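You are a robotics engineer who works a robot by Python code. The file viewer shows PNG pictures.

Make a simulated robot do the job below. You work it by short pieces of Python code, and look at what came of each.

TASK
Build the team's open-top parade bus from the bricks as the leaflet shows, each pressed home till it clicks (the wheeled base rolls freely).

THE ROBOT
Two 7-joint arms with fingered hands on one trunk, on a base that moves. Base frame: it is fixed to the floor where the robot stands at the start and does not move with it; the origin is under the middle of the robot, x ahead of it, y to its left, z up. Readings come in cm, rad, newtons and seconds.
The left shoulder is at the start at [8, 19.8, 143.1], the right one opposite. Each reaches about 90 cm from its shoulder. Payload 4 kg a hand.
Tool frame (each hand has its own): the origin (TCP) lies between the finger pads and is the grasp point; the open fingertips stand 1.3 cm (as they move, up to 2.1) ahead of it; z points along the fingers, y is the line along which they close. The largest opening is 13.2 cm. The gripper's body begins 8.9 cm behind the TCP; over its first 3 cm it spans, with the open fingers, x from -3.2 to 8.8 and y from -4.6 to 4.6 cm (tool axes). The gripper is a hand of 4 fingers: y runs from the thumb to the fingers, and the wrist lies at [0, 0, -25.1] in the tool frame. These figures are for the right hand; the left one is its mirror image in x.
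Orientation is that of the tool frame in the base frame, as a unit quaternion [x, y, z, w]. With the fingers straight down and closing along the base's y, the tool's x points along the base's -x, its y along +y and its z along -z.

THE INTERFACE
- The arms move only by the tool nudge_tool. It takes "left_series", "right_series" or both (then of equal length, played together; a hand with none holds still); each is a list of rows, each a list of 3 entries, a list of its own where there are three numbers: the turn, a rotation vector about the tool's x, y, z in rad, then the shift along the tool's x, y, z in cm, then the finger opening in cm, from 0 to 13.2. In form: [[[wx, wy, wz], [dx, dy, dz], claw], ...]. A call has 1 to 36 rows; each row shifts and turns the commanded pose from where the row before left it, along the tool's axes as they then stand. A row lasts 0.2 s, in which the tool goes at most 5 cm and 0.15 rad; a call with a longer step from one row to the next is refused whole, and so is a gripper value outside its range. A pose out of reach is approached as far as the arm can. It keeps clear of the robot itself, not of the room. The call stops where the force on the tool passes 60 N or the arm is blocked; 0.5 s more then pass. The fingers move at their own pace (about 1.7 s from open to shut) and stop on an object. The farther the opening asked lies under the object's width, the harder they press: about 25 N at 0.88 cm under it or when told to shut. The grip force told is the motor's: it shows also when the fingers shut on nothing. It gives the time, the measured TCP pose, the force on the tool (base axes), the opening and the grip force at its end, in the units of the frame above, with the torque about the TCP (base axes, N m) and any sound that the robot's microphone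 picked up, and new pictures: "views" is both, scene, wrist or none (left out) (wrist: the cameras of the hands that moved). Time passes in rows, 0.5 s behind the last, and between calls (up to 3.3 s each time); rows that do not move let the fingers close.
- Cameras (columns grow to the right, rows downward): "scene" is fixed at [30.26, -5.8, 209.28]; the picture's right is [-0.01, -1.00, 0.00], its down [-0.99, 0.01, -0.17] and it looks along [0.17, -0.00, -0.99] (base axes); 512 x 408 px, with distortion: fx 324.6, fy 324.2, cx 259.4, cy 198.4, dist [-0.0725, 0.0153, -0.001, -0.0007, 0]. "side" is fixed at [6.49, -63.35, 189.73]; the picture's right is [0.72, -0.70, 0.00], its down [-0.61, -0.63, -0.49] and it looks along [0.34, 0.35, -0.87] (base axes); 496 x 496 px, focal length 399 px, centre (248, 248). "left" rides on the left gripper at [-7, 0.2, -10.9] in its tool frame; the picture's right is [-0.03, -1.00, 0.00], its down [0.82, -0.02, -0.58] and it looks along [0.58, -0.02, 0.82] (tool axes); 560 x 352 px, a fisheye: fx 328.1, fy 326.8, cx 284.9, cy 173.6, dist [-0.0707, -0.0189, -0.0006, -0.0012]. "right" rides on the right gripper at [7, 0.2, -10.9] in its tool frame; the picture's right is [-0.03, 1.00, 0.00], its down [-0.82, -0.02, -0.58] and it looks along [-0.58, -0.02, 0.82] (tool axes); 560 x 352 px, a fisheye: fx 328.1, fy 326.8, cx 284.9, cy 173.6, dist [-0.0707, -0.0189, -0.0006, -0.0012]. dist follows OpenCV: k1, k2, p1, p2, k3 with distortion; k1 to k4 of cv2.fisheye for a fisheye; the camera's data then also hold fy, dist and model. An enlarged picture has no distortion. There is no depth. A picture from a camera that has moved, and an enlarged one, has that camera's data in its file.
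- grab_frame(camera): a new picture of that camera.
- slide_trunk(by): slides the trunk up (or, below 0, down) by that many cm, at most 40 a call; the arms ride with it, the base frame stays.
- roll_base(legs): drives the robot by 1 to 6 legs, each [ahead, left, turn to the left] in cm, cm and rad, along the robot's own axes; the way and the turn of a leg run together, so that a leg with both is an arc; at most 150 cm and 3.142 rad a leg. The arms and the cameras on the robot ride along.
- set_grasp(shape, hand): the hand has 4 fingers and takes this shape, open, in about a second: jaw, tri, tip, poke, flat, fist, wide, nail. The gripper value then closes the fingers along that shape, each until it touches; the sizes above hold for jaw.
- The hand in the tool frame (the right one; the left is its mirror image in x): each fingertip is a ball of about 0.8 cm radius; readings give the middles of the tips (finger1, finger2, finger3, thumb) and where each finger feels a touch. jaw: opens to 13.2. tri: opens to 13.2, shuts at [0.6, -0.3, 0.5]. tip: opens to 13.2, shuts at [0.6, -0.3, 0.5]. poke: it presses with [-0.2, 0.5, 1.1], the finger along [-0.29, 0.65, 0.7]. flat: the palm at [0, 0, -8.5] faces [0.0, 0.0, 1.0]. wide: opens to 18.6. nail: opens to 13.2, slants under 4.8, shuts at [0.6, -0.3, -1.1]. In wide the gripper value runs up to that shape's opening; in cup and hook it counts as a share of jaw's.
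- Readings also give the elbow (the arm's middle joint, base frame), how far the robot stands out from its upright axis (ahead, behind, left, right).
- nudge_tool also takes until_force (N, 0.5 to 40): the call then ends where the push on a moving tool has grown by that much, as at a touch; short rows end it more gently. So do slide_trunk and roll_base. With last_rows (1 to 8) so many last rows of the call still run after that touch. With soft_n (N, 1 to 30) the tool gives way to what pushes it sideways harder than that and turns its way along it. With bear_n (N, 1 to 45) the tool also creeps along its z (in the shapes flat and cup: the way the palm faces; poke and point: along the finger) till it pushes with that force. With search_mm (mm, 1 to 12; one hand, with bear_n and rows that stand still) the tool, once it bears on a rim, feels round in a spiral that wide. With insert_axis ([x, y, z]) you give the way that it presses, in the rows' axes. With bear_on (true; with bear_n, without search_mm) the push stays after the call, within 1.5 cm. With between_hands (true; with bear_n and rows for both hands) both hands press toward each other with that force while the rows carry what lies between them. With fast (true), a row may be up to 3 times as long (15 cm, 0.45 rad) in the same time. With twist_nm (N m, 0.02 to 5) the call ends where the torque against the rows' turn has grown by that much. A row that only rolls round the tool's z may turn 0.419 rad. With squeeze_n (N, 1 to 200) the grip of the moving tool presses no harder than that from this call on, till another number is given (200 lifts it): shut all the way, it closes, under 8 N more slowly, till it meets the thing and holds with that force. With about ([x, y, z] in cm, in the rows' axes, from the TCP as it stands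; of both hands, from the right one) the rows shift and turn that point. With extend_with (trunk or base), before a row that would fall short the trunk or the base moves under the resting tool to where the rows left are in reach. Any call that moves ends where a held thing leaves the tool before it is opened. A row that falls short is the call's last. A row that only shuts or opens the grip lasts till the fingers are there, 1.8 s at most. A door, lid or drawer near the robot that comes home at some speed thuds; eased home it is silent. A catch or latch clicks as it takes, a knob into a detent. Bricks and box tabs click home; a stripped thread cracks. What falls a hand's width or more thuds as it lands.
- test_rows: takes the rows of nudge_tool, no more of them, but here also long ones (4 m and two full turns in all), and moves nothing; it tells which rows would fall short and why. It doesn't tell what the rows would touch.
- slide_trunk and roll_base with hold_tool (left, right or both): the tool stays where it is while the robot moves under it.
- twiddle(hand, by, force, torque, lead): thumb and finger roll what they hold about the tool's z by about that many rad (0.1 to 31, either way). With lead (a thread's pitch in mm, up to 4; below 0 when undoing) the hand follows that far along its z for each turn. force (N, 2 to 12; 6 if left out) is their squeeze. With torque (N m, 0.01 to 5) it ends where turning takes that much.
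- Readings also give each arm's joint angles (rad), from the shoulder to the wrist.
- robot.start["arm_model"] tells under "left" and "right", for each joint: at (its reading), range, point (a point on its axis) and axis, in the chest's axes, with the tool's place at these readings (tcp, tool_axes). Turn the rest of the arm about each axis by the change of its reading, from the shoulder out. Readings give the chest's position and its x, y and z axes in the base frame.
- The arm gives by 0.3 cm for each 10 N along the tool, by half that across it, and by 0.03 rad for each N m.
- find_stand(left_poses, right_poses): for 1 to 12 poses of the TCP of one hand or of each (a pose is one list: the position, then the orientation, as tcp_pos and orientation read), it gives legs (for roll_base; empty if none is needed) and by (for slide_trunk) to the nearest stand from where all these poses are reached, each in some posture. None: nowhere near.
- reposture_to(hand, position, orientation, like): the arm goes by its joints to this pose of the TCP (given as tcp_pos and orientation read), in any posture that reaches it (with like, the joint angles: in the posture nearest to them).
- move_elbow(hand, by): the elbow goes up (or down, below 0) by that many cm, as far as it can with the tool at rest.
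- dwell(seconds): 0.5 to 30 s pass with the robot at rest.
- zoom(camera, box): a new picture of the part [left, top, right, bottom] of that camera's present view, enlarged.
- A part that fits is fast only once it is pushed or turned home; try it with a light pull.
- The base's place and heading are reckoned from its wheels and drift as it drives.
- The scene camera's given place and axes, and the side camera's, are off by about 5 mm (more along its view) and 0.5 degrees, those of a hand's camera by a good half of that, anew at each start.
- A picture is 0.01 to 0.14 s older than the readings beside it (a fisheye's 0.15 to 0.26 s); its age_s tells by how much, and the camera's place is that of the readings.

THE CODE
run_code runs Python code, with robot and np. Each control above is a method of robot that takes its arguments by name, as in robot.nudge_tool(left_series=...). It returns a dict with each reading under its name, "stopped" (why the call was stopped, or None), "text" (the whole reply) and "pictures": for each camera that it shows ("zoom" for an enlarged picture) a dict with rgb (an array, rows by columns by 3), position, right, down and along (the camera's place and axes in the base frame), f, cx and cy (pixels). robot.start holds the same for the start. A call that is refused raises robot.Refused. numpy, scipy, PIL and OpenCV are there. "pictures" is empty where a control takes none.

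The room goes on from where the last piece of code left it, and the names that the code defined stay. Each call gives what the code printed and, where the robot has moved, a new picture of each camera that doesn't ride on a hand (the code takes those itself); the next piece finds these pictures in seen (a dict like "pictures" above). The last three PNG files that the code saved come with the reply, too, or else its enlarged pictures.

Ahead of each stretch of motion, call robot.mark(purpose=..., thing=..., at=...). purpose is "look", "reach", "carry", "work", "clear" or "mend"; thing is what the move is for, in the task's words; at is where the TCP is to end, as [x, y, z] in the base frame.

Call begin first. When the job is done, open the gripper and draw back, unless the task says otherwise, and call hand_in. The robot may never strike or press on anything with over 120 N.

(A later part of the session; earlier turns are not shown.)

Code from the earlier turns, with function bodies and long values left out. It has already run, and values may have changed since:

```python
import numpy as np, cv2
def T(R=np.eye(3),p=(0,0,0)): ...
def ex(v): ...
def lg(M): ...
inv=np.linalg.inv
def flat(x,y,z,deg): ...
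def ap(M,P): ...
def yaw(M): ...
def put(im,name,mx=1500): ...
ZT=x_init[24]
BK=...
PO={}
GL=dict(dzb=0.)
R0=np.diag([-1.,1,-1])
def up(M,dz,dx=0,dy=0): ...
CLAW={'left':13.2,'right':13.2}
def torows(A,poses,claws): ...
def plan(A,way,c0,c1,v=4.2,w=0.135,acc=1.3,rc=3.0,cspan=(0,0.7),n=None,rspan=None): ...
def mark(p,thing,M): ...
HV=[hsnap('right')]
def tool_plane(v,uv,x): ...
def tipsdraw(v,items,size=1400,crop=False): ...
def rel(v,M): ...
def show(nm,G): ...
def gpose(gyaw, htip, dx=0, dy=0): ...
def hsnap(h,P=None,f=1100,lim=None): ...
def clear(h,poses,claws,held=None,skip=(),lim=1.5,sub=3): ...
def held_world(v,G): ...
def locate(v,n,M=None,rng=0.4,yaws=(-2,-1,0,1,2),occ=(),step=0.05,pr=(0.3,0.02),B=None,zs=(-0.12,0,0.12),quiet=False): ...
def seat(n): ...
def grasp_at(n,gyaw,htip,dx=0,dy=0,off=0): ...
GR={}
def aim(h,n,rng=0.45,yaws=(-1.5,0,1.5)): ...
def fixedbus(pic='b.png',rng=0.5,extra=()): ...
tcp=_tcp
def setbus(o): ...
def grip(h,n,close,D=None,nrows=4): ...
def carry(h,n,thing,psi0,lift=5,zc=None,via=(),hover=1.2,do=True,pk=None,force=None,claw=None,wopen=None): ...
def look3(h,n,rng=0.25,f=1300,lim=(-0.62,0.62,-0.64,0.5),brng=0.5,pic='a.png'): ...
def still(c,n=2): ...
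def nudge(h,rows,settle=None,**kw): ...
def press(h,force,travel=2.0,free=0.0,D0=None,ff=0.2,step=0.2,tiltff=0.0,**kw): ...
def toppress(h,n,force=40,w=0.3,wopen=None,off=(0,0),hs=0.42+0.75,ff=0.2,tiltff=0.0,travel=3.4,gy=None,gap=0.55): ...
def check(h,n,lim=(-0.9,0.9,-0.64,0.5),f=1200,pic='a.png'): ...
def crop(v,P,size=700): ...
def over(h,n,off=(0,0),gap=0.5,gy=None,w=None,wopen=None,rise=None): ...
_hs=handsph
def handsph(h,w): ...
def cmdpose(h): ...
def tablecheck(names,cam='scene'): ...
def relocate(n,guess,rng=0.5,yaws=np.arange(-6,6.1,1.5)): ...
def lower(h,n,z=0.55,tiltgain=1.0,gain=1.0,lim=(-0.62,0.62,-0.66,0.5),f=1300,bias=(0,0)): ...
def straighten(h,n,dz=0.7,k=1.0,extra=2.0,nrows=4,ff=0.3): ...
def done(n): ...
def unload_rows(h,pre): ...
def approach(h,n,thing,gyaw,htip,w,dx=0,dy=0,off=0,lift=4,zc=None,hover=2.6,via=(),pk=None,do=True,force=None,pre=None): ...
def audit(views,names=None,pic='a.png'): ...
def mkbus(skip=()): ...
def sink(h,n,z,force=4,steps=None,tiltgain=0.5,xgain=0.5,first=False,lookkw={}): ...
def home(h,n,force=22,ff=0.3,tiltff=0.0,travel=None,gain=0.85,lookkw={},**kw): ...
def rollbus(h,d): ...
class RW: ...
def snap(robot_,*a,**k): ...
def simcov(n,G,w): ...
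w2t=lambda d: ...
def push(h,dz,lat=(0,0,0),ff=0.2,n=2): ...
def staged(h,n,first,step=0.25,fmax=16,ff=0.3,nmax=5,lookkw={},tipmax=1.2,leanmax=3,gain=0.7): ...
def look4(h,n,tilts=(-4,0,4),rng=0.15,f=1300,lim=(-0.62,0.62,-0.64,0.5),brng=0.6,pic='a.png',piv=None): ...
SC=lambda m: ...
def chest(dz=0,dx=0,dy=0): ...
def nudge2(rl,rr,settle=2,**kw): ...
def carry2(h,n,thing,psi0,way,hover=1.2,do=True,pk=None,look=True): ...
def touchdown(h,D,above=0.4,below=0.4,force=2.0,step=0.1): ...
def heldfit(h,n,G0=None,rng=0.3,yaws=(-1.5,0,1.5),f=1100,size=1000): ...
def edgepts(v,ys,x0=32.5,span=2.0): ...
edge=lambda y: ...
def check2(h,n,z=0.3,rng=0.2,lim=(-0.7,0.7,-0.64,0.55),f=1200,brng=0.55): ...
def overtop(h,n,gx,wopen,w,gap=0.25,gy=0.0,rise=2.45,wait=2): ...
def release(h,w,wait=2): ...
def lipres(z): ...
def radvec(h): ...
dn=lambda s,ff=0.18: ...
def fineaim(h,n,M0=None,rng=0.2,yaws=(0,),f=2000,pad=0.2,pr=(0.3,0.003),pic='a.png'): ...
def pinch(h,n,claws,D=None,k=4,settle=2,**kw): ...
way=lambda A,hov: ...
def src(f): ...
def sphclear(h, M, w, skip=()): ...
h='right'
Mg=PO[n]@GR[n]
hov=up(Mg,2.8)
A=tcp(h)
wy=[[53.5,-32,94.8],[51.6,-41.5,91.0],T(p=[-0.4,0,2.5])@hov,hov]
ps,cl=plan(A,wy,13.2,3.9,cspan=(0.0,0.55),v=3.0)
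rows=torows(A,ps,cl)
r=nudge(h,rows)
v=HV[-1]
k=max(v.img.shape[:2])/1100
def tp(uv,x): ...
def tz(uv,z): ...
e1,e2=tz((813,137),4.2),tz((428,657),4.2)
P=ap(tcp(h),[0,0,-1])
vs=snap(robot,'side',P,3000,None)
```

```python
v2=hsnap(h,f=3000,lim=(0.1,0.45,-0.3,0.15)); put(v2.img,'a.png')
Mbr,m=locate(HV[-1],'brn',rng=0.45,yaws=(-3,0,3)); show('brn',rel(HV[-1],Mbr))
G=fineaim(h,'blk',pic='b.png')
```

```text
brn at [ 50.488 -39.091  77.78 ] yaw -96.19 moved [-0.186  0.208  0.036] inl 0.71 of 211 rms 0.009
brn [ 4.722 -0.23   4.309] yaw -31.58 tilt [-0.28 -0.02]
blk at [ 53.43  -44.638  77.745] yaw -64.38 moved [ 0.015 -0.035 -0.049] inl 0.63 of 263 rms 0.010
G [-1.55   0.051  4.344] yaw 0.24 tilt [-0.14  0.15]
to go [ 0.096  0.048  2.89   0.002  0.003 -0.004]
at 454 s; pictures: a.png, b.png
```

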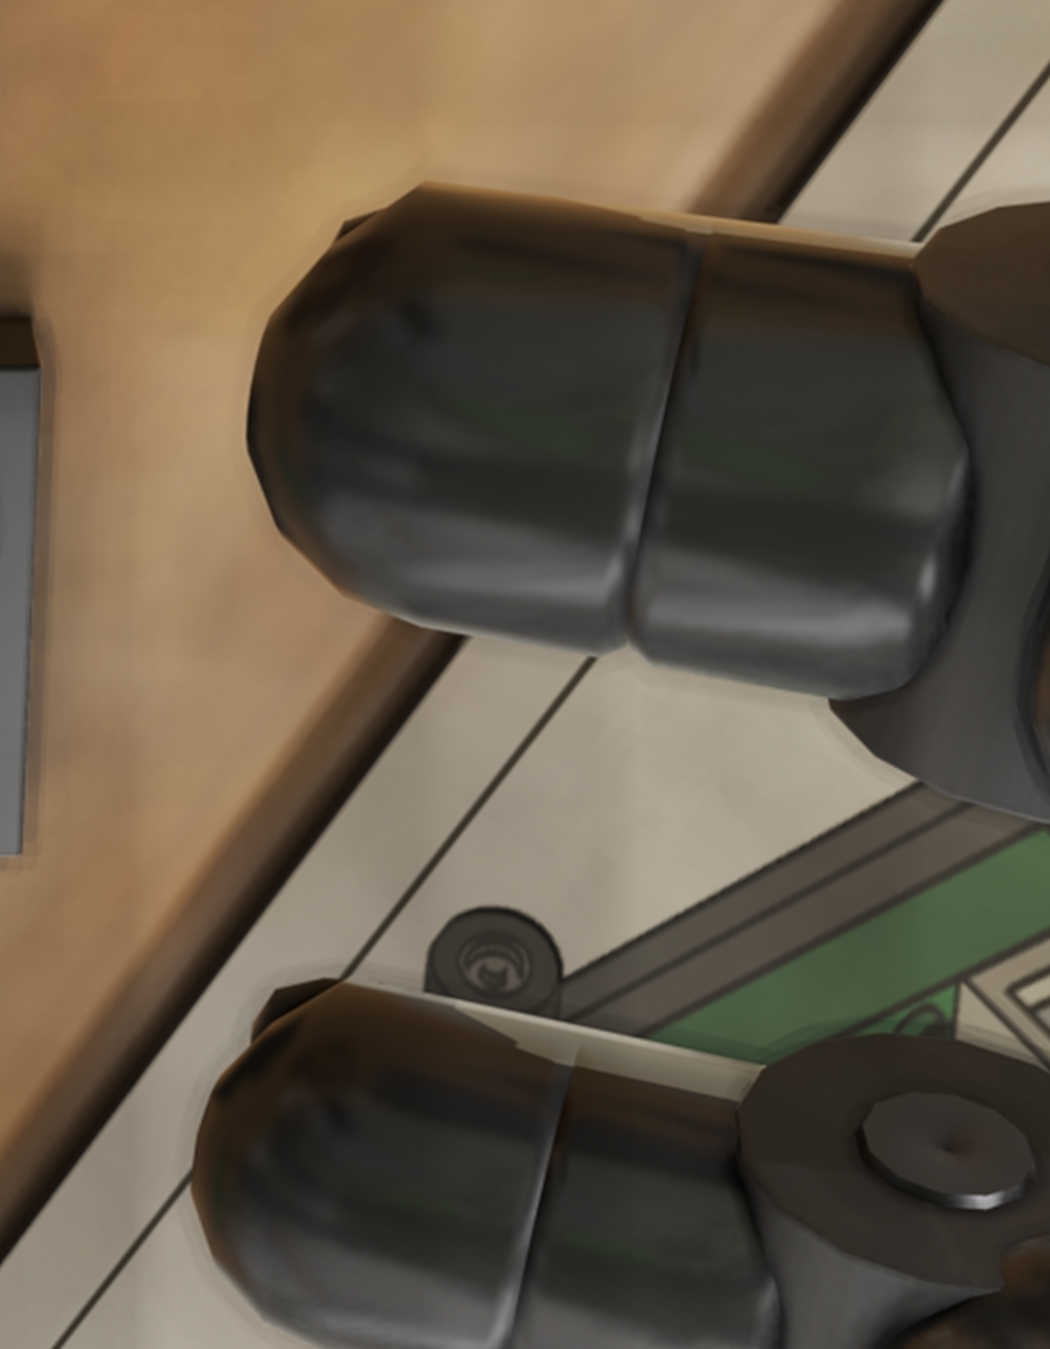

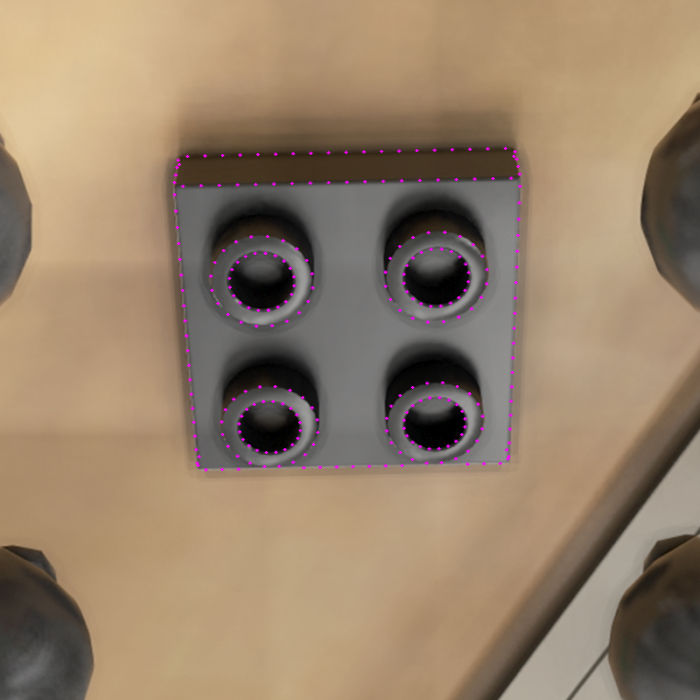

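```python
pts=[(0.05,-0.45,0.7),(0.1,-0.8,1.9),(0.1,-0.8,2.9),(0.1,-0.8,3.45),(0.1,-0.8,3.62),(0.06,-1.1,3.62),(-0.03,-1.7,3.62),(-0.12,-2.3,3.62),(-0.18,-2.75,3.62),(-0.2,-2.9,3.62),(-0.2,-2.9,3.62),(-0.2,-2.5,3.62),(-0.2,-2.0,3.62),(-0.2,-1.83,3.62)]
ps=[T(p=p) for p in pts]
mark('work','black 2x2 plate',tcp(h)@ps[-1])
r=nudge(h,torows(np.eye(4),ps,[CLAW[h]]*len(ps)),until_force=4.5); print(r['stopped'],r[h+'_fingertips'])
v=hsnap(h,f=1100); M,m=locate(v,'blk',held_world(v,T(p=[-1.65,0,0.72])@T(R0)),rng=0.6,yaws=(-8,-4,0,4,8)); G=rel(v,M); show('G',G); HV.append(v); put(tipsdraw(v,[(BK['blk'],M)],size=1100),'a.png')
```

```text
t 457.5 right [ 51.33 -44.43  78.37] psi -64.58 tilt [ 0.04 -0.16] F [-0.6, -0.3, 1.3] Tq [0.02, 0.06, -0.01] w 3.87 g 0.1  
    right joints allow a turn about the tool's z of: [1.222, -4.712]
None [[1.8, 2.68, -1.1], [-1.85, 2.64, -1.15], [-1.8, -2.8, -1.13], [1.9, -2.77, -1.19]]
blk at [ 52.005 -45.499  77.82 ] yaw -75.61 moved [0.153 0.382 0.178] inl 0.65 of 280 rms 0.009
G [-1.37   0.302  0.542] yaw -11.07 tilt [0.13 0.79]
at 457 s; pictures: scene, side, a.png
```

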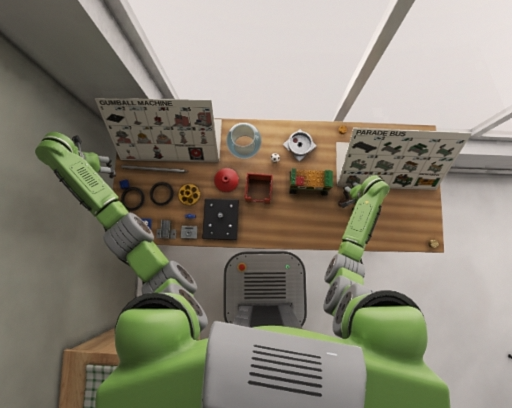

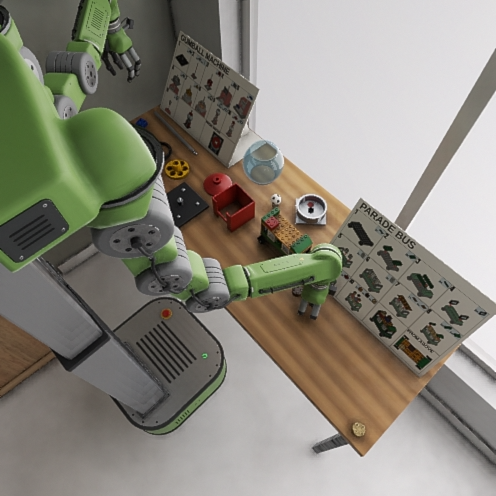

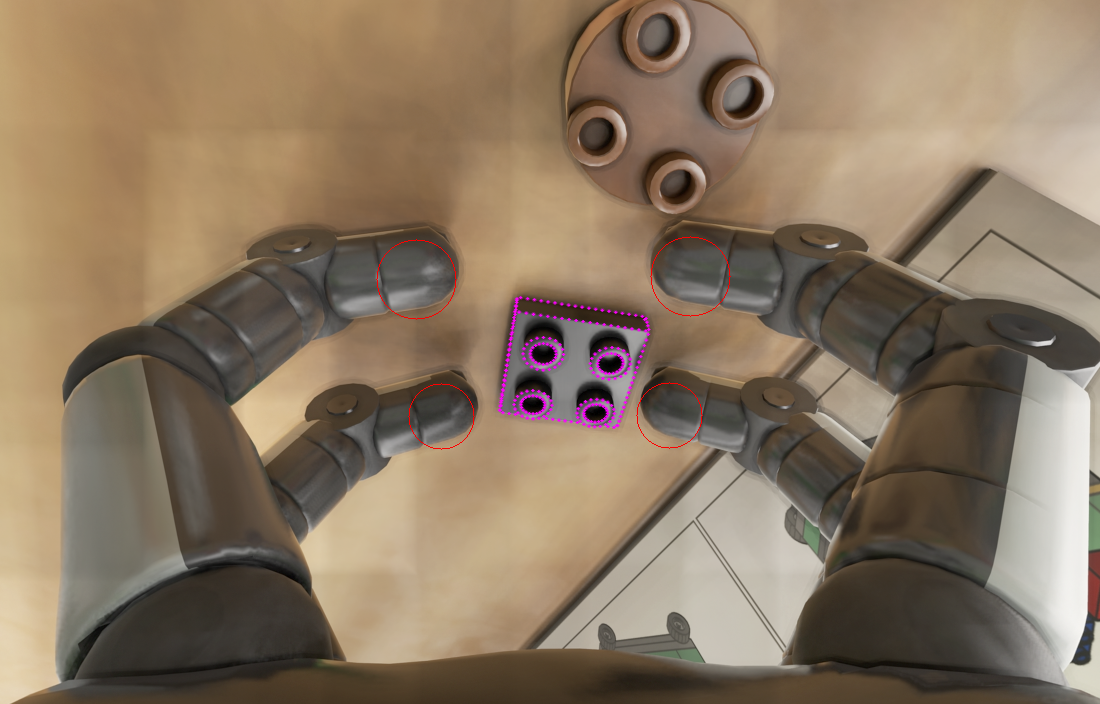

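```python
PO['blk']=flat(M[0,3],M[1,3],ZT,yaw(M)); PO['brn']=flat(Mbr[0,3],Mbr[1,3],ZT,yaw(Mbr))
GR['blk']=gpose(0,-0.58)@T(p=[1.65,0,0])
G=fineaim(h,'blk',M0=M,pic='b.png',pad=0.25)
d=lg(GL['D']); d[3:5]=0; D=ex(d); print(d)
mark('reach','black 2x2 plate',tcp(h)@D)
ps=[ex(np.r_[d[:2]*b,0.25*a,d[3:]*b]) for a,b in((0.1,0.25),(0.4,0.7),(0.8,0.95),(1,1))]
for s in np.arange(0.1,d[2]-0.25+0.5,0.1): ps.append(ps[3]@T(p=[0,0,s]))
r=nudge(h,torows(np.eye(4),ps,[CLAW[h]]*len(ps)),until_force=3.5); print(r['stopped'],r[h+'_fingertips'])
v=hsnap(h,f=1100); M,m=locate(v,'blk',held_world(v,inv(GR['blk'])),rng=0.4,yaws=(-2,0,2),pr=(0.3,0.005)); G=rel(v,M); show('G',G); HV.append(v); put(tipsdraw(v,[(BK['blk'],M)],size=1100),'a.png')
```

```text
blk at [ 52.014 -45.528  77.794] yaw -75.72 moved [ 0.009 -0.029 -0.026] inl 0.62 of 280 rms 0.010
G [-1.4    0.298  0.568] yaw -11.18 tilt [-0.04  0.17]
to go [0.219 0.618 0.644 0.    0.003 0.195]
[0.219 0.618 0.644 0.    0.    0.195]
t 460.4 right [ 51.82 -43.81  77.67] psi -75.62 tilt [-0.12 -0.34] F [-0.8, -0.2, 2.0] Tq [0.03, -0.02, 0.02] w 3.93 g 0.1 STOP stopped in row 12 (right hand): the force on the tool changed by as much as was asked; the commanded pose now lies on the row's line, as far along as the tool got
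    right_touch: [[2.18, 2.32, -0.25], -, [-1.33, -2.3, -0.3], -] | right joints allow a turn about the tool's z of: [1.047, -4.887] | stopped in row 12 (right hand): the force on the tool changed by as much as was asked; the commanded pose now lies on the row's line, as far along as the tool got
stopped in row 12 (right hand): the force on the tool changed by as much as was asked; the commanded pose now lies on the row's line, as far along as the tool got [[1.8, 2.68, -1.1], [-1.77, 2.75, -1.09], [-1.8, -2.8, -1.13], [1.9, -2.77, -1.19]]
blk at [ 51.919 -45.508  77.768] yaw -75.83 moved [-0.145 -0.025 -0.069] inl 0.70 of 258 rms 0.008
G [-1.638 -0.147 -0.011] yaw -0.17 tilt [-0.05  0.43]
at 460 s; pictures: scene, side, b.png, a.png
```

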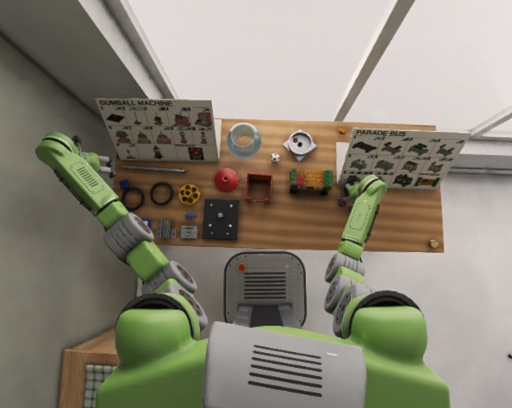

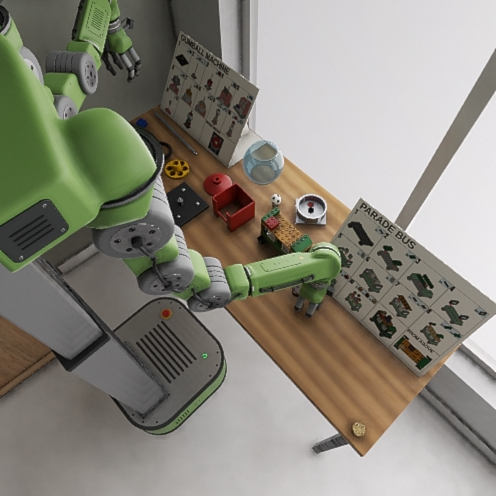

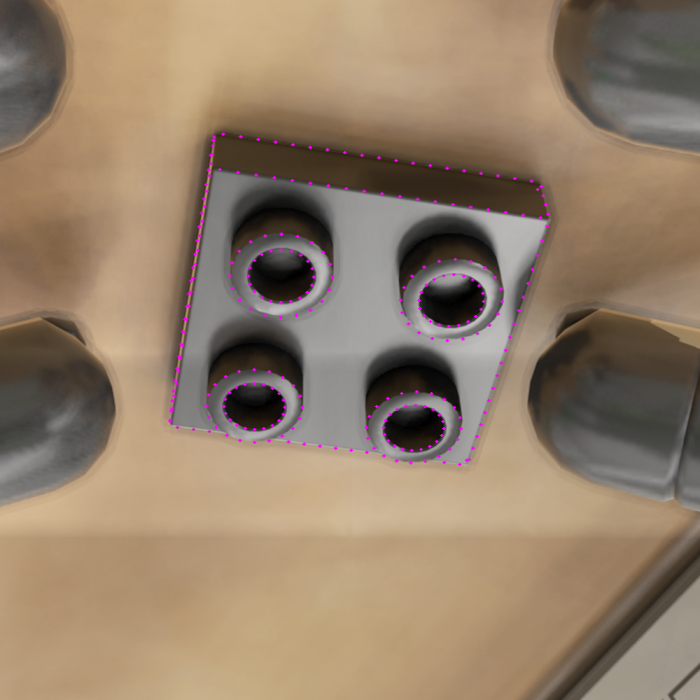

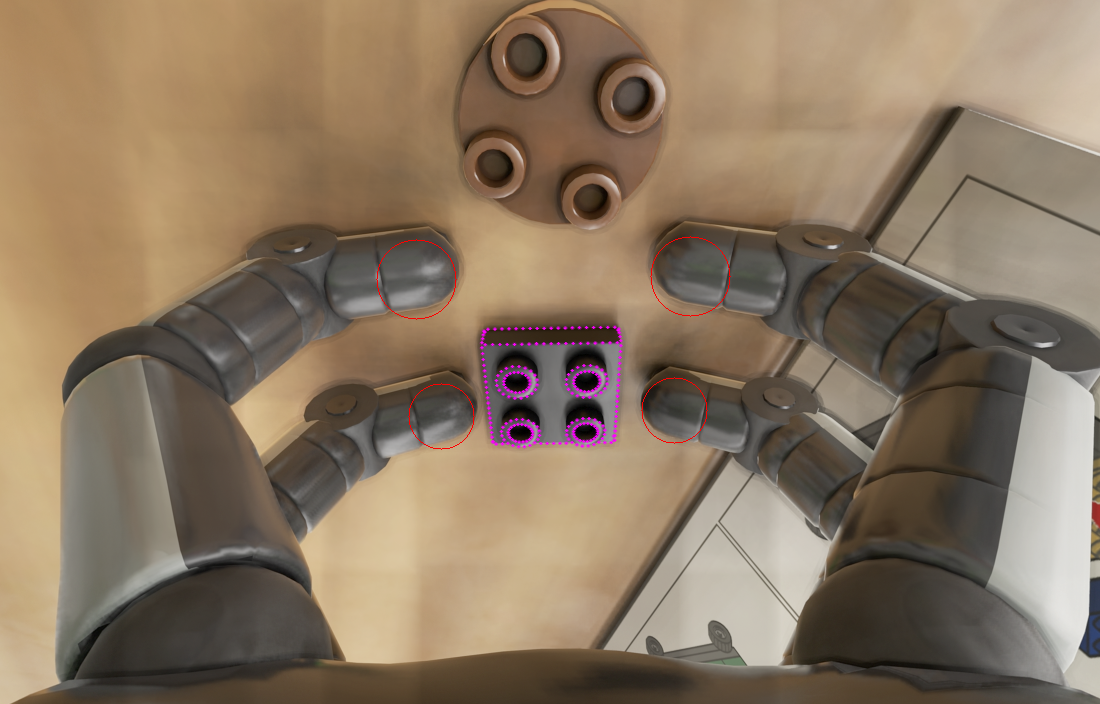

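```python
mark('reach','black 2x2 plate',tcp(h))
r=nudge(h,[[[0,0,0],[0,0,0],0.0]]+still(0.0,2),squeeze_n=5,bear_n=3); print(r[h+'_fingertips'],r.get(h+'_touch'))
v,M=heldfit(h,'blk',G,rng=0.3,yaws=(-3,0,3),f=1400)
```

```text
t 462.8 right [ 51.8  -43.83  77.64] psi -75.46 tilt [-0.21 -0.27] F [-0.8, -0.2, 3.4] Tq [-0.04, 0.0, -0.01] w 1.41 g 0.0  
    left_mean force: [0.15, -0.19, 0.15] | right_mean force: [-0.28, 0.77, 3.27] | right_touch: [[1.79, 0.19, -0.68], [-1.79, 1.75, -0.38], [-1.55, -1.7, -0.46], [1.9, -0.8, -0.64]] | right joints allow a turn about the tool's z of: [1.047, -4.887]
[[1.85, 0.49, -1.04], [-1.78, 2.31, -1.09], [-1.86, -2.3, -1.12], [1.98, -1.09, -1.11]] [[1.79, 0.19, -0.68], [-1.79, 1.75, -0.38], [-1.55, -1.7, -0.46], [1.9, -0.8, -0.64]]
blk at [ 52.047 -45.453  77.778] yaw -75.59 moved [0.136 0.084 0.041] inl 0.69 of 219 rms 0.009
held [-1.591  0.005 -0.052] yaw 0.05 tilt [-0.29  0.73]
at 463 s; pictures: scene, side, a.png
```

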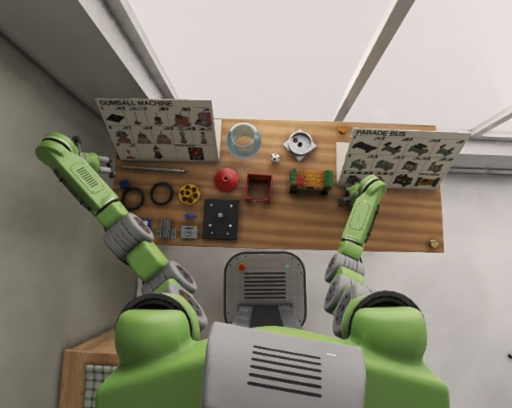

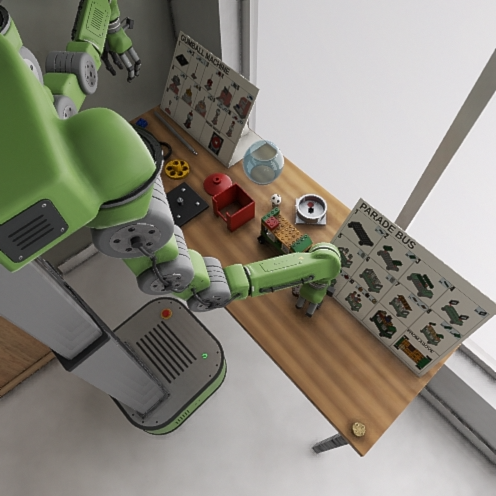

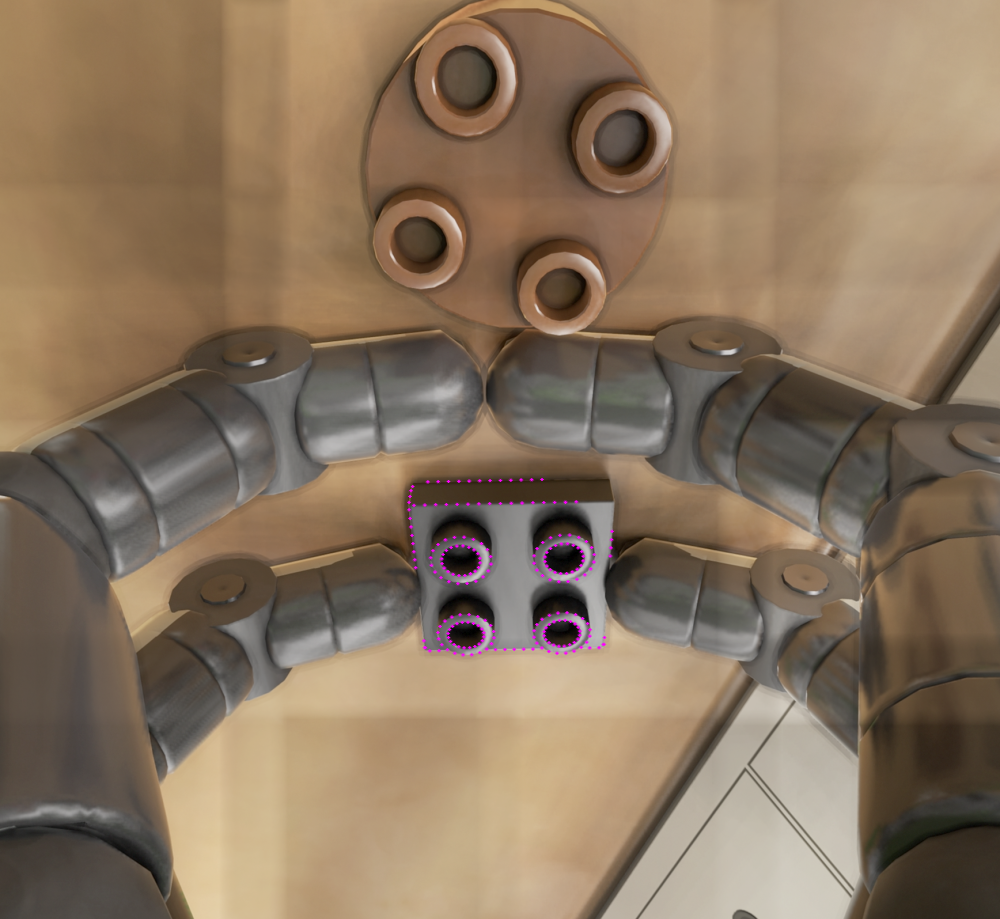

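```python
A=tcp(h); mark('carry','black 2x2 plate',up(A,3))
ps=[up(A,z) for z in (0.3,0.9,1.7,2.5,3.0)]
r=nudge(h,torows(A,ps,[0.0]*len(ps))); print(r[h+'_fingertips'],r.get(h+'_touch'))
v,M=heldfit(h,'blk',rng=0.3,yaws=(-3,0,3),f=1400)
```

```text
t 464.6 right [ 51.82 -43.81  80.58] psi -75.62 tilt [-0.19 -0.43] F [0.6, -0.3, 0.2] Tq [0.0, -0.02, -0.03] w 0.01 g 0.1  
    left_mean force: [0.04, 0.0, 0.33] | right_mean force: [-0.1, -0.07, 0.07] | right joints allow a turn about the tool's z of: [1.047, -4.887]
[[1.85, 0.73, -0.96], [-1.83, 0.89, -1.07], [-1.79, -1.08, -1.09], [1.81, -0.59, -1.01]] None
blk at [ 52.233 -44.867  80.564] yaw -78.74 moved [ 0.036  0.515 -0.084] inl 0.31 of 98 rms 0.012
held [-1.1    0.167  0.03 ] yaw -3.13 tilt [3.31 5.11]
at 465 s; pictures: scene, side, a.png
```

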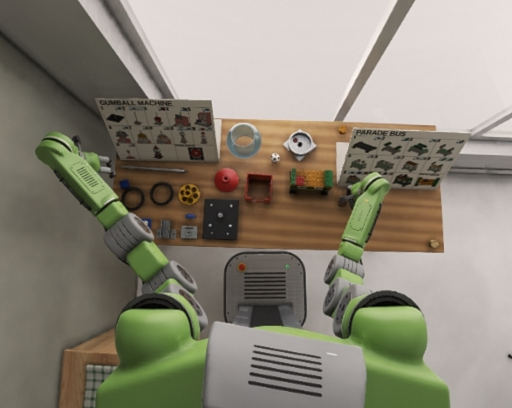

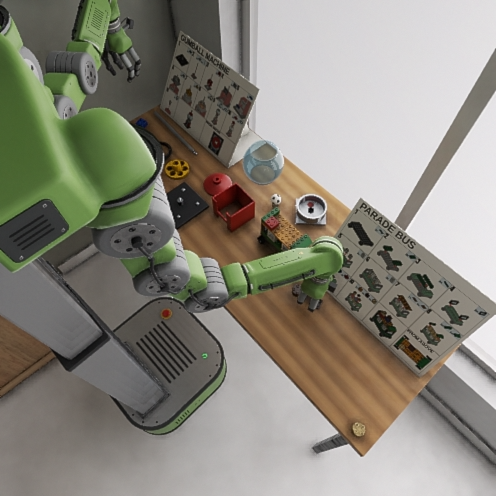

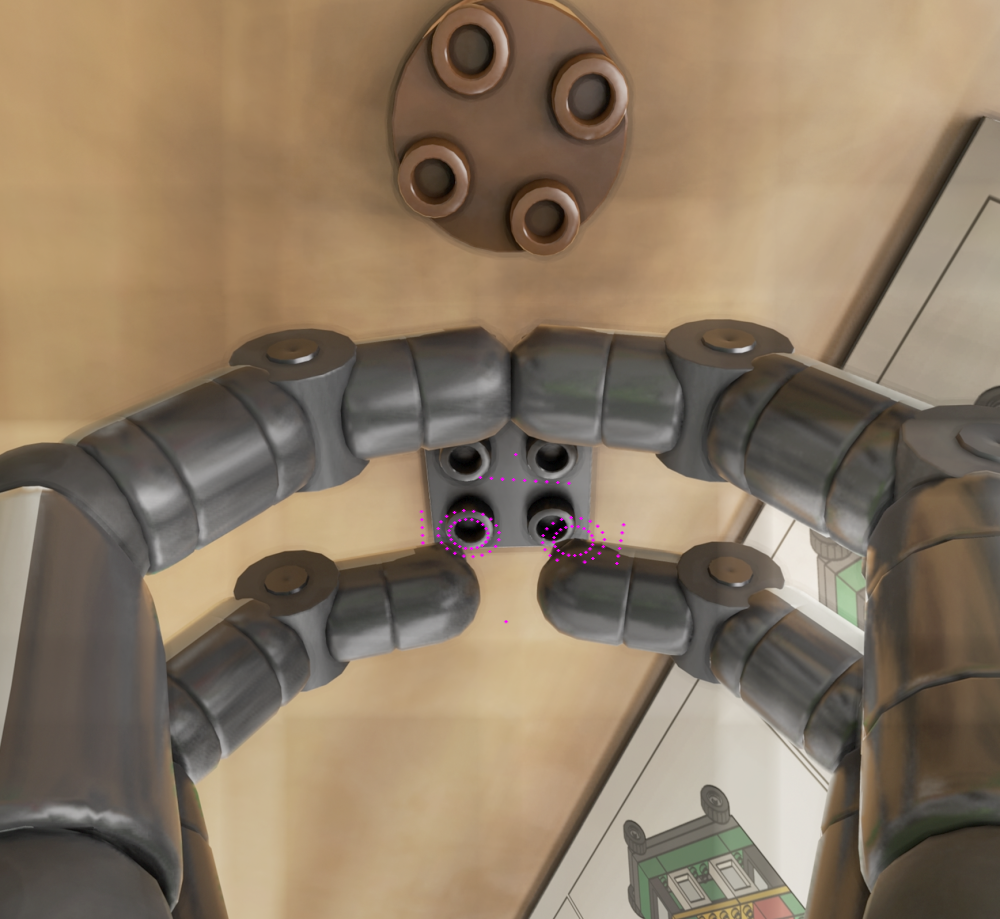

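```python
A=tcp(h); mark('mend','black 2x2 plate',up(A,-3))
ps=[up(A,z) for z in (-0.2,-0.6,-1.0,-1.3)]
r=nudge(h,torows(A,ps,[4.0]*len(ps)),squeeze_n=8); print(r[h+'_fingertips'],r.get(h+'_touch'))
v=hsnap(h,f=1100); M,m=locate(v,'blk',PO['blk'],rng=0.5,yaws=(-4,-2,0,2,4),pr=(0.3,0.005)); G=rel(v,M); show('G',G); HV.append(v); put(tipsdraw(v,[(BK['blk'],M)],size=1100),'a.png')
```

```text
t 465.9 right [ 51.85 -43.75  79.22] psi -75.62 tilt [-0.19 -0.43] F [0.3, 0.7, 0.8] Tq [0.04, -0.01, 0.0] w 3.71 g 0.0  
    right joints allow a turn about the tool's z of: [1.047, -4.887]
[[1.87, 2.78, -1.14], [-1.8, 2.83, -1.04], [-1.75, -2.81, -1.09], [1.85, -2.77, -1.12]] None
blk at [ 52.128 -45.401  77.674] yaw -75.25 moved [ 0.123  0.099 -0.069] inl 0.68 of 263 rms 0.009
G [-1.552  0.011  1.641] yaw 0.36 tilt [-0.18  0.56]
at 466 s; pictures: scene, side, a.png
```

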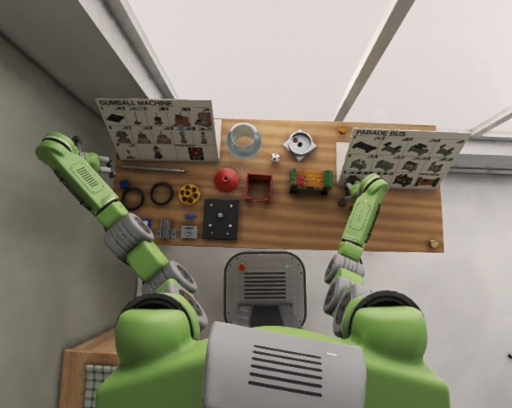

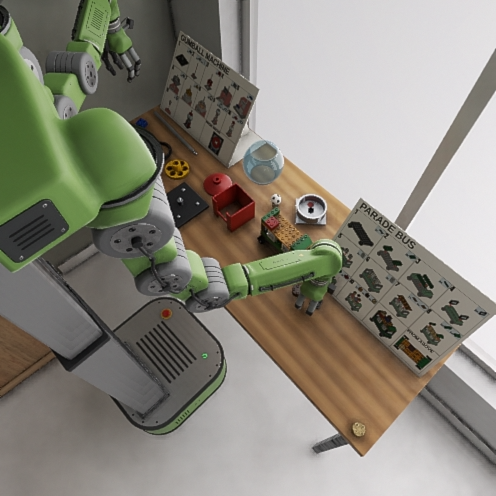

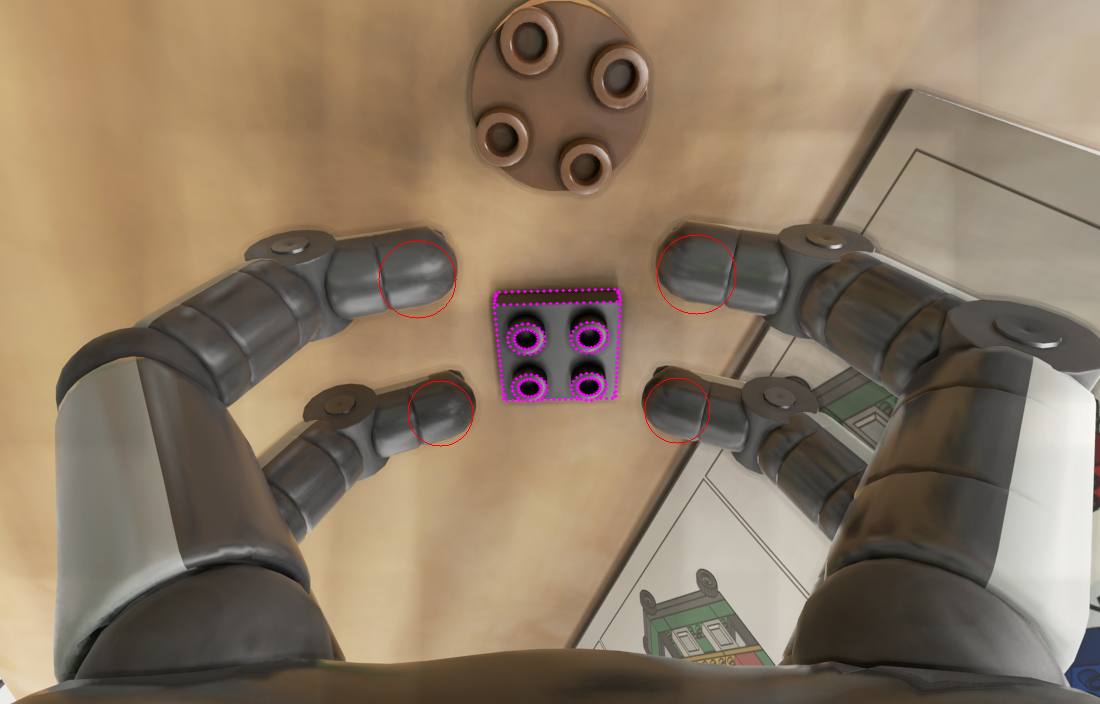

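```python
mark('mend','black 2x2 plate',up(tcp(h),-1.65))
ps=[T(p=[0.09*b,-0.05*b,z]) for b,z in((0.5,0.4),(1,0.9),(1,1.25),(1,1.4))]+[T(p=[0.09,-0.05,z]) for z in np.arange(1.5,2.2,0.1)]
r=nudge(h,torows(np.eye(4),ps,[CLAW[h]]*len(ps)),until_force=3.5); print(r[h+'_fingertips'])
assert r['stopped'] and 'force' in r['stopped']
r=nudge(h,[[[0,0,0],[0,0,0],0.0]]+still(0.0,4),squeeze_n=8,bear_n=3); print(r[h+'_fingertips'],r.get(h+'_touch'))
v,M=heldfit(h,'blk',inv(GR['blk']),rng=0.3,yaws=(-3,0,3),f=1400)
```

```text
t 468.3 right [ 51.73 -43.83  77.77] psi -75.62 tilt [-0.19 -0.43] F [-0.7, -0.2, 2.1] Tq [0.0, -0.01, -0.04] w 4.0 g 0.1 STOP stopped in row 9 (right hand): the force on the tool changed by as much as was asked; the commanded pose now lies on the row's line, as far along as the tool got
    right_touch: [[2.36, 2.26, -0.36], -, -, [1.88, -2.82, -0.31]] | right joints allow a turn about the tool's z of: [1.047, -4.887] | stopped in row 9 (right hand): the force on the tool changed by as much as was asked; the commanded pose now lies on the row's line, as far along as the tool got
[[1.87, 2.78, -1.14], [-1.84, 2.83, -1.1], [-1.75, -2.81, -1.09], [1.85, -2.77, -1.12]]
t 470.2 right [ 51.73 -43.81  77.72] psi -75.46 tilt [-0.42 -0.54] F [0.0, -0.7, 4.0] Tq [-0.06, 0.0, 0.0] w 1.61 g 0.1  
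    left_mean force: [0.06, 0.01, 0.15] | right_mean force: [-0.16, 0.03, 2.84] | right_touch: [-, [-1.58, 1.72, -0.49], [-1.64, -1.71, -0.49], [1.96, -1.3, -0.28]] | right joints allow a turn about the tool's z of: [1.047, -4.887]
[[1.82, 0.45, -1.05], [-1.79, 2.27, -1.14], [-1.82, -2.29, -1.04], [1.91, -1.27, -1.1]] [None, [-1.58, 1.72, -0.49], [-1.64, -1.71, -0.49], [1.96, -1.3, -0.28]]
blk at [ 52.025 -45.279  77.721] yaw -75.14 moved [ 0.02   0.008 -0.051] inl 0.70 of 218 rms 0.009
held [-1.647  0.021 -0.028] yaw 0.44 tilt [-0.21  0.62]
at 470 s; pictures: scene, side, a.png
```

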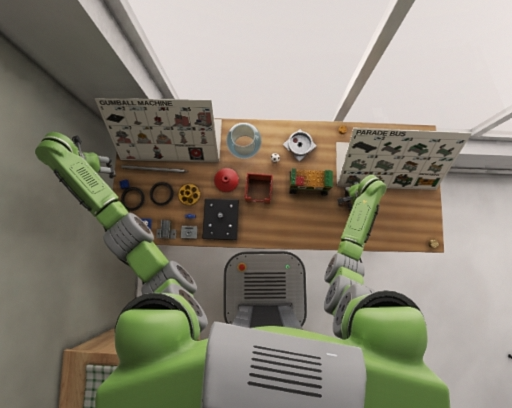

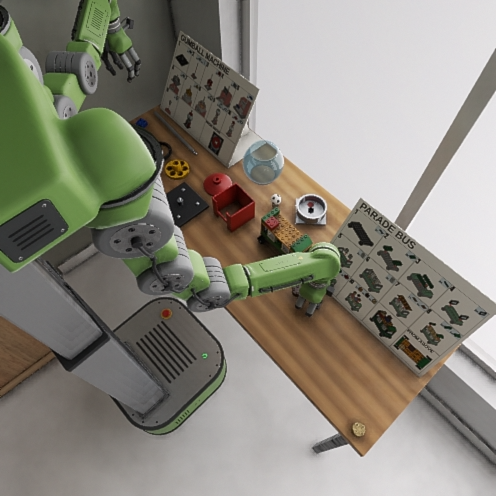

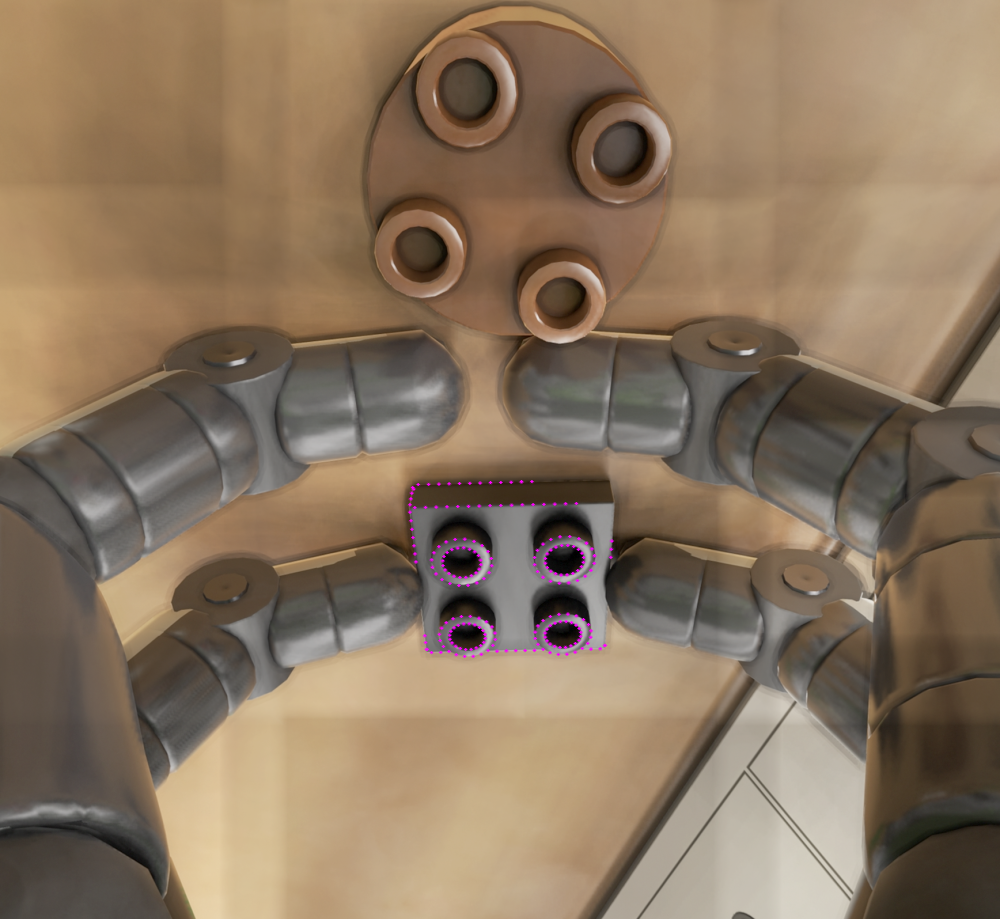

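```python
r=nudge(h,still(0.0,6),bear_n=3); print(r[h+'_fingertips'],r.get(h+'_touch'))
v,M=heldfit(h,'blk',rng=0.3,yaws=(-3,0,3),f=1400)
```

```text
t 471.9 right [ 51.78 -43.76  77.64] psi -75.62 tilt [-0.28 -0.36] F [0.6, 0.2, 1.7] Tq [-0.01, -0.02, -0.01] w 1.16 g 7.4  
    left_mean force: [-0.07, -0.05, -0.04] | right_mean force: [-0.5, -0.65, 3.08] | right_touch: [-, [-1.76, 1.59, -0.87], [-1.77, -1.6, -1.0], -] | right joints allow a turn about the tool's z of: [1.047, -4.887]
[[1.82, 0.45, -1.05], [-1.88, 2.22, -1.14], [-1.81, -2.26, -1.16], [1.91, -0.83, -1.12]] [None, [-1.76, 1.59, -0.87], [-1.77, -1.6, -1.0], None]
blk at [ 52.108 -45.387  77.768] yaw -75.29 moved [ 0.01  -0.001 -0.058] inl 0.70 of 208 rms 0.009
held [-1.65   0.03   0.029] yaw 0.34 tilt [-0.22  0.5 ]
at 472 s; pictures: scene, side, a.png
```

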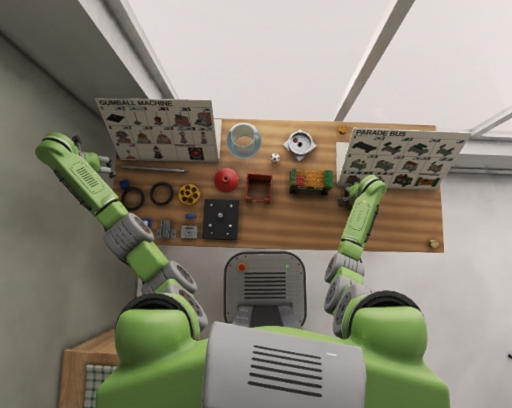

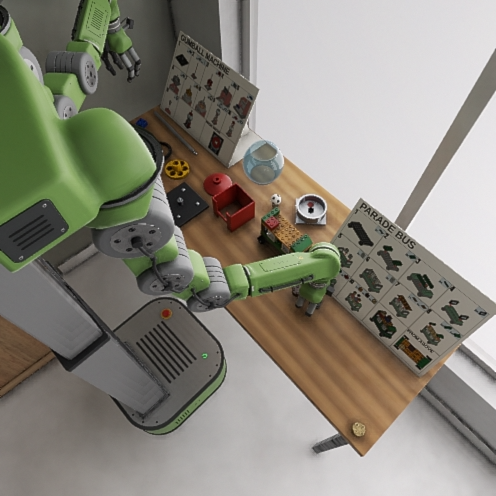

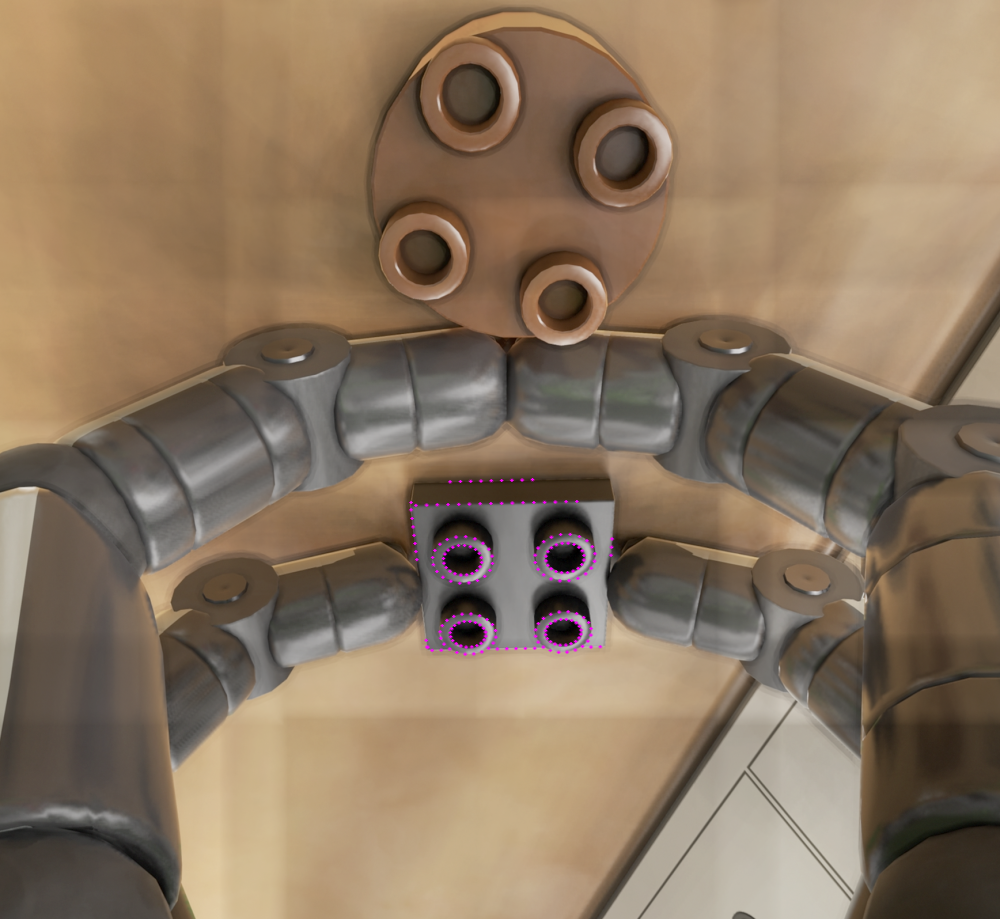

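```python
A=tcp(h); mark('carry','black 2x2 plate',up(A,2.8))
ps=[up(A,z) for z in (0.3,0.9,1.7,2.4,2.8)]
r=nudge(h,torows(A,ps,[0.0]*len(ps))); print(r[h+'_fingertips'],r.get(h+'_touch'))
v,M=heldfit(h,'blk',rng=0.3,yaws=(-3,0,3),f=1400)
```

```text
t 472.6 right [ 51.75 -44.01  77.71] psi -75.62 tilt [-0.19 -0.43] F [-0.8, 0.6, 1.7] Tq [-0.02, -0.01, 0.04] w 1.09 g 4.7 STOP stopped in row 2 (right hand): the held thing left the tool; the commanded pose is now the measured one
    right_touch: [-, [-1.95, 1.63, -0.66], [-1.84, -1.49, -0.84], -] | right joints allow a turn about the tool's z of: [1.047, -4.887] | stopped in row 2 (right hand): the held thing left the tool; the commanded pose is now the measured one
[[1.77, 0.41, -1.19], [-1.82, 2.13, -1.16], [-1.82, -2.1, -1.16], [1.98, -0.75, -1.18]] [None, [-1.95, 1.63, -0.66], [-1.84, -1.49, -0.84], None]
blk at [ 52.058 -45.353  77.798] yaw -75.15 moved [ 0.006  0.058 -0.026] inl 0.70 of 190 rms 0.009
held [-1.595  0.05   0.055] yaw 0.45 tilt [-0.15  0.66]
at 477 s; pictures: scene, side, a.png
```

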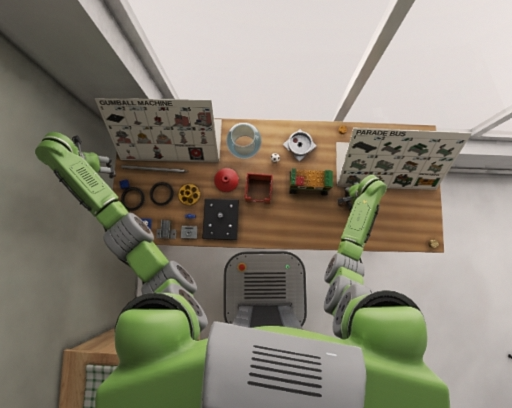

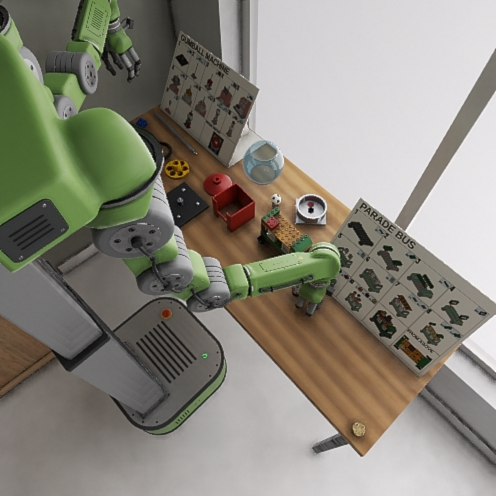

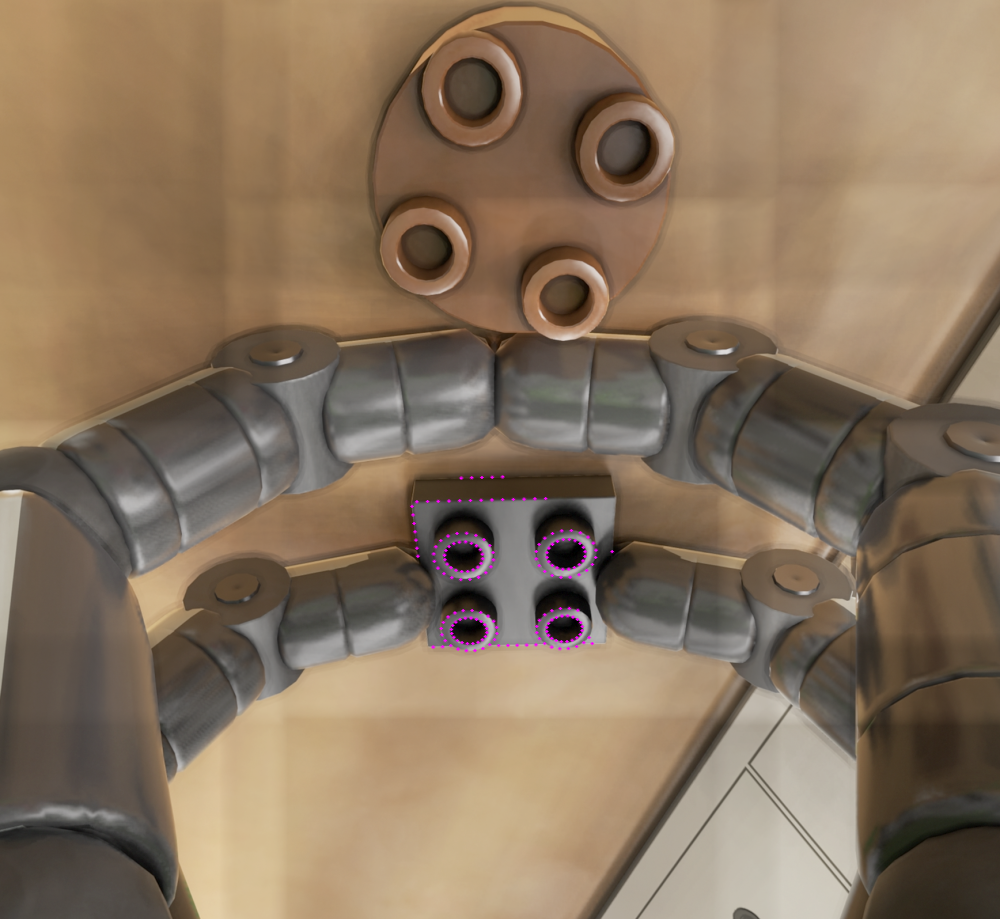

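```python
A=tcp(h); mark('carry','black 2x2 plate',up(A,1.2))
ps=[up(A,z) for z in (0.15,0.3,0.45,0.65,0.9,1.2)]
r=nudge(h,torows(A,ps,[0.0]*len(ps))); print(r[h+'_fingertips'],r.get(h+'_touch'))
v,M=heldfit(h,'blk',rng=0.3,yaws=(-3,0,3),f=1400)
```

```text
t 478.6 right [ 51.82 -43.84  78.98] psi -75.62 tilt [-0.19 -0.43] F [0.1, -0.3, -0.9] Tq [0.0, -0.01, -0.01] w 1.01 g 8.4  
    left_mean force: [0.14, -0.14, 0.04] | right_mean force: [-0.05, 0.3, 0.19] | right_touch: [-, [-1.78, 1.64, -0.45], [-1.82, -1.61, -0.39], -] | right joints allow a turn about the tool's z of: [1.047, -4.887]
[[1.77, 0.41, -1.19], [-1.82, 2.13, -1.16], [-1.82, -2.1, -1.16], [1.98, -0.75, -1.18]] [None, [-1.78, 1.64, -0.45], [-1.82, -1.61, -0.39], None]
blk at [ 52.003 -45.369  78.882] yaw -75.57 moved [-0.021 -0.023 -0.134] inl 0.70 of 184 rms 0.009
held [-1.611  0.024  0.189] yaw 0.11 tilt [-0.15  0.48]
at 483 s; pictures: scene, side, a.png
```

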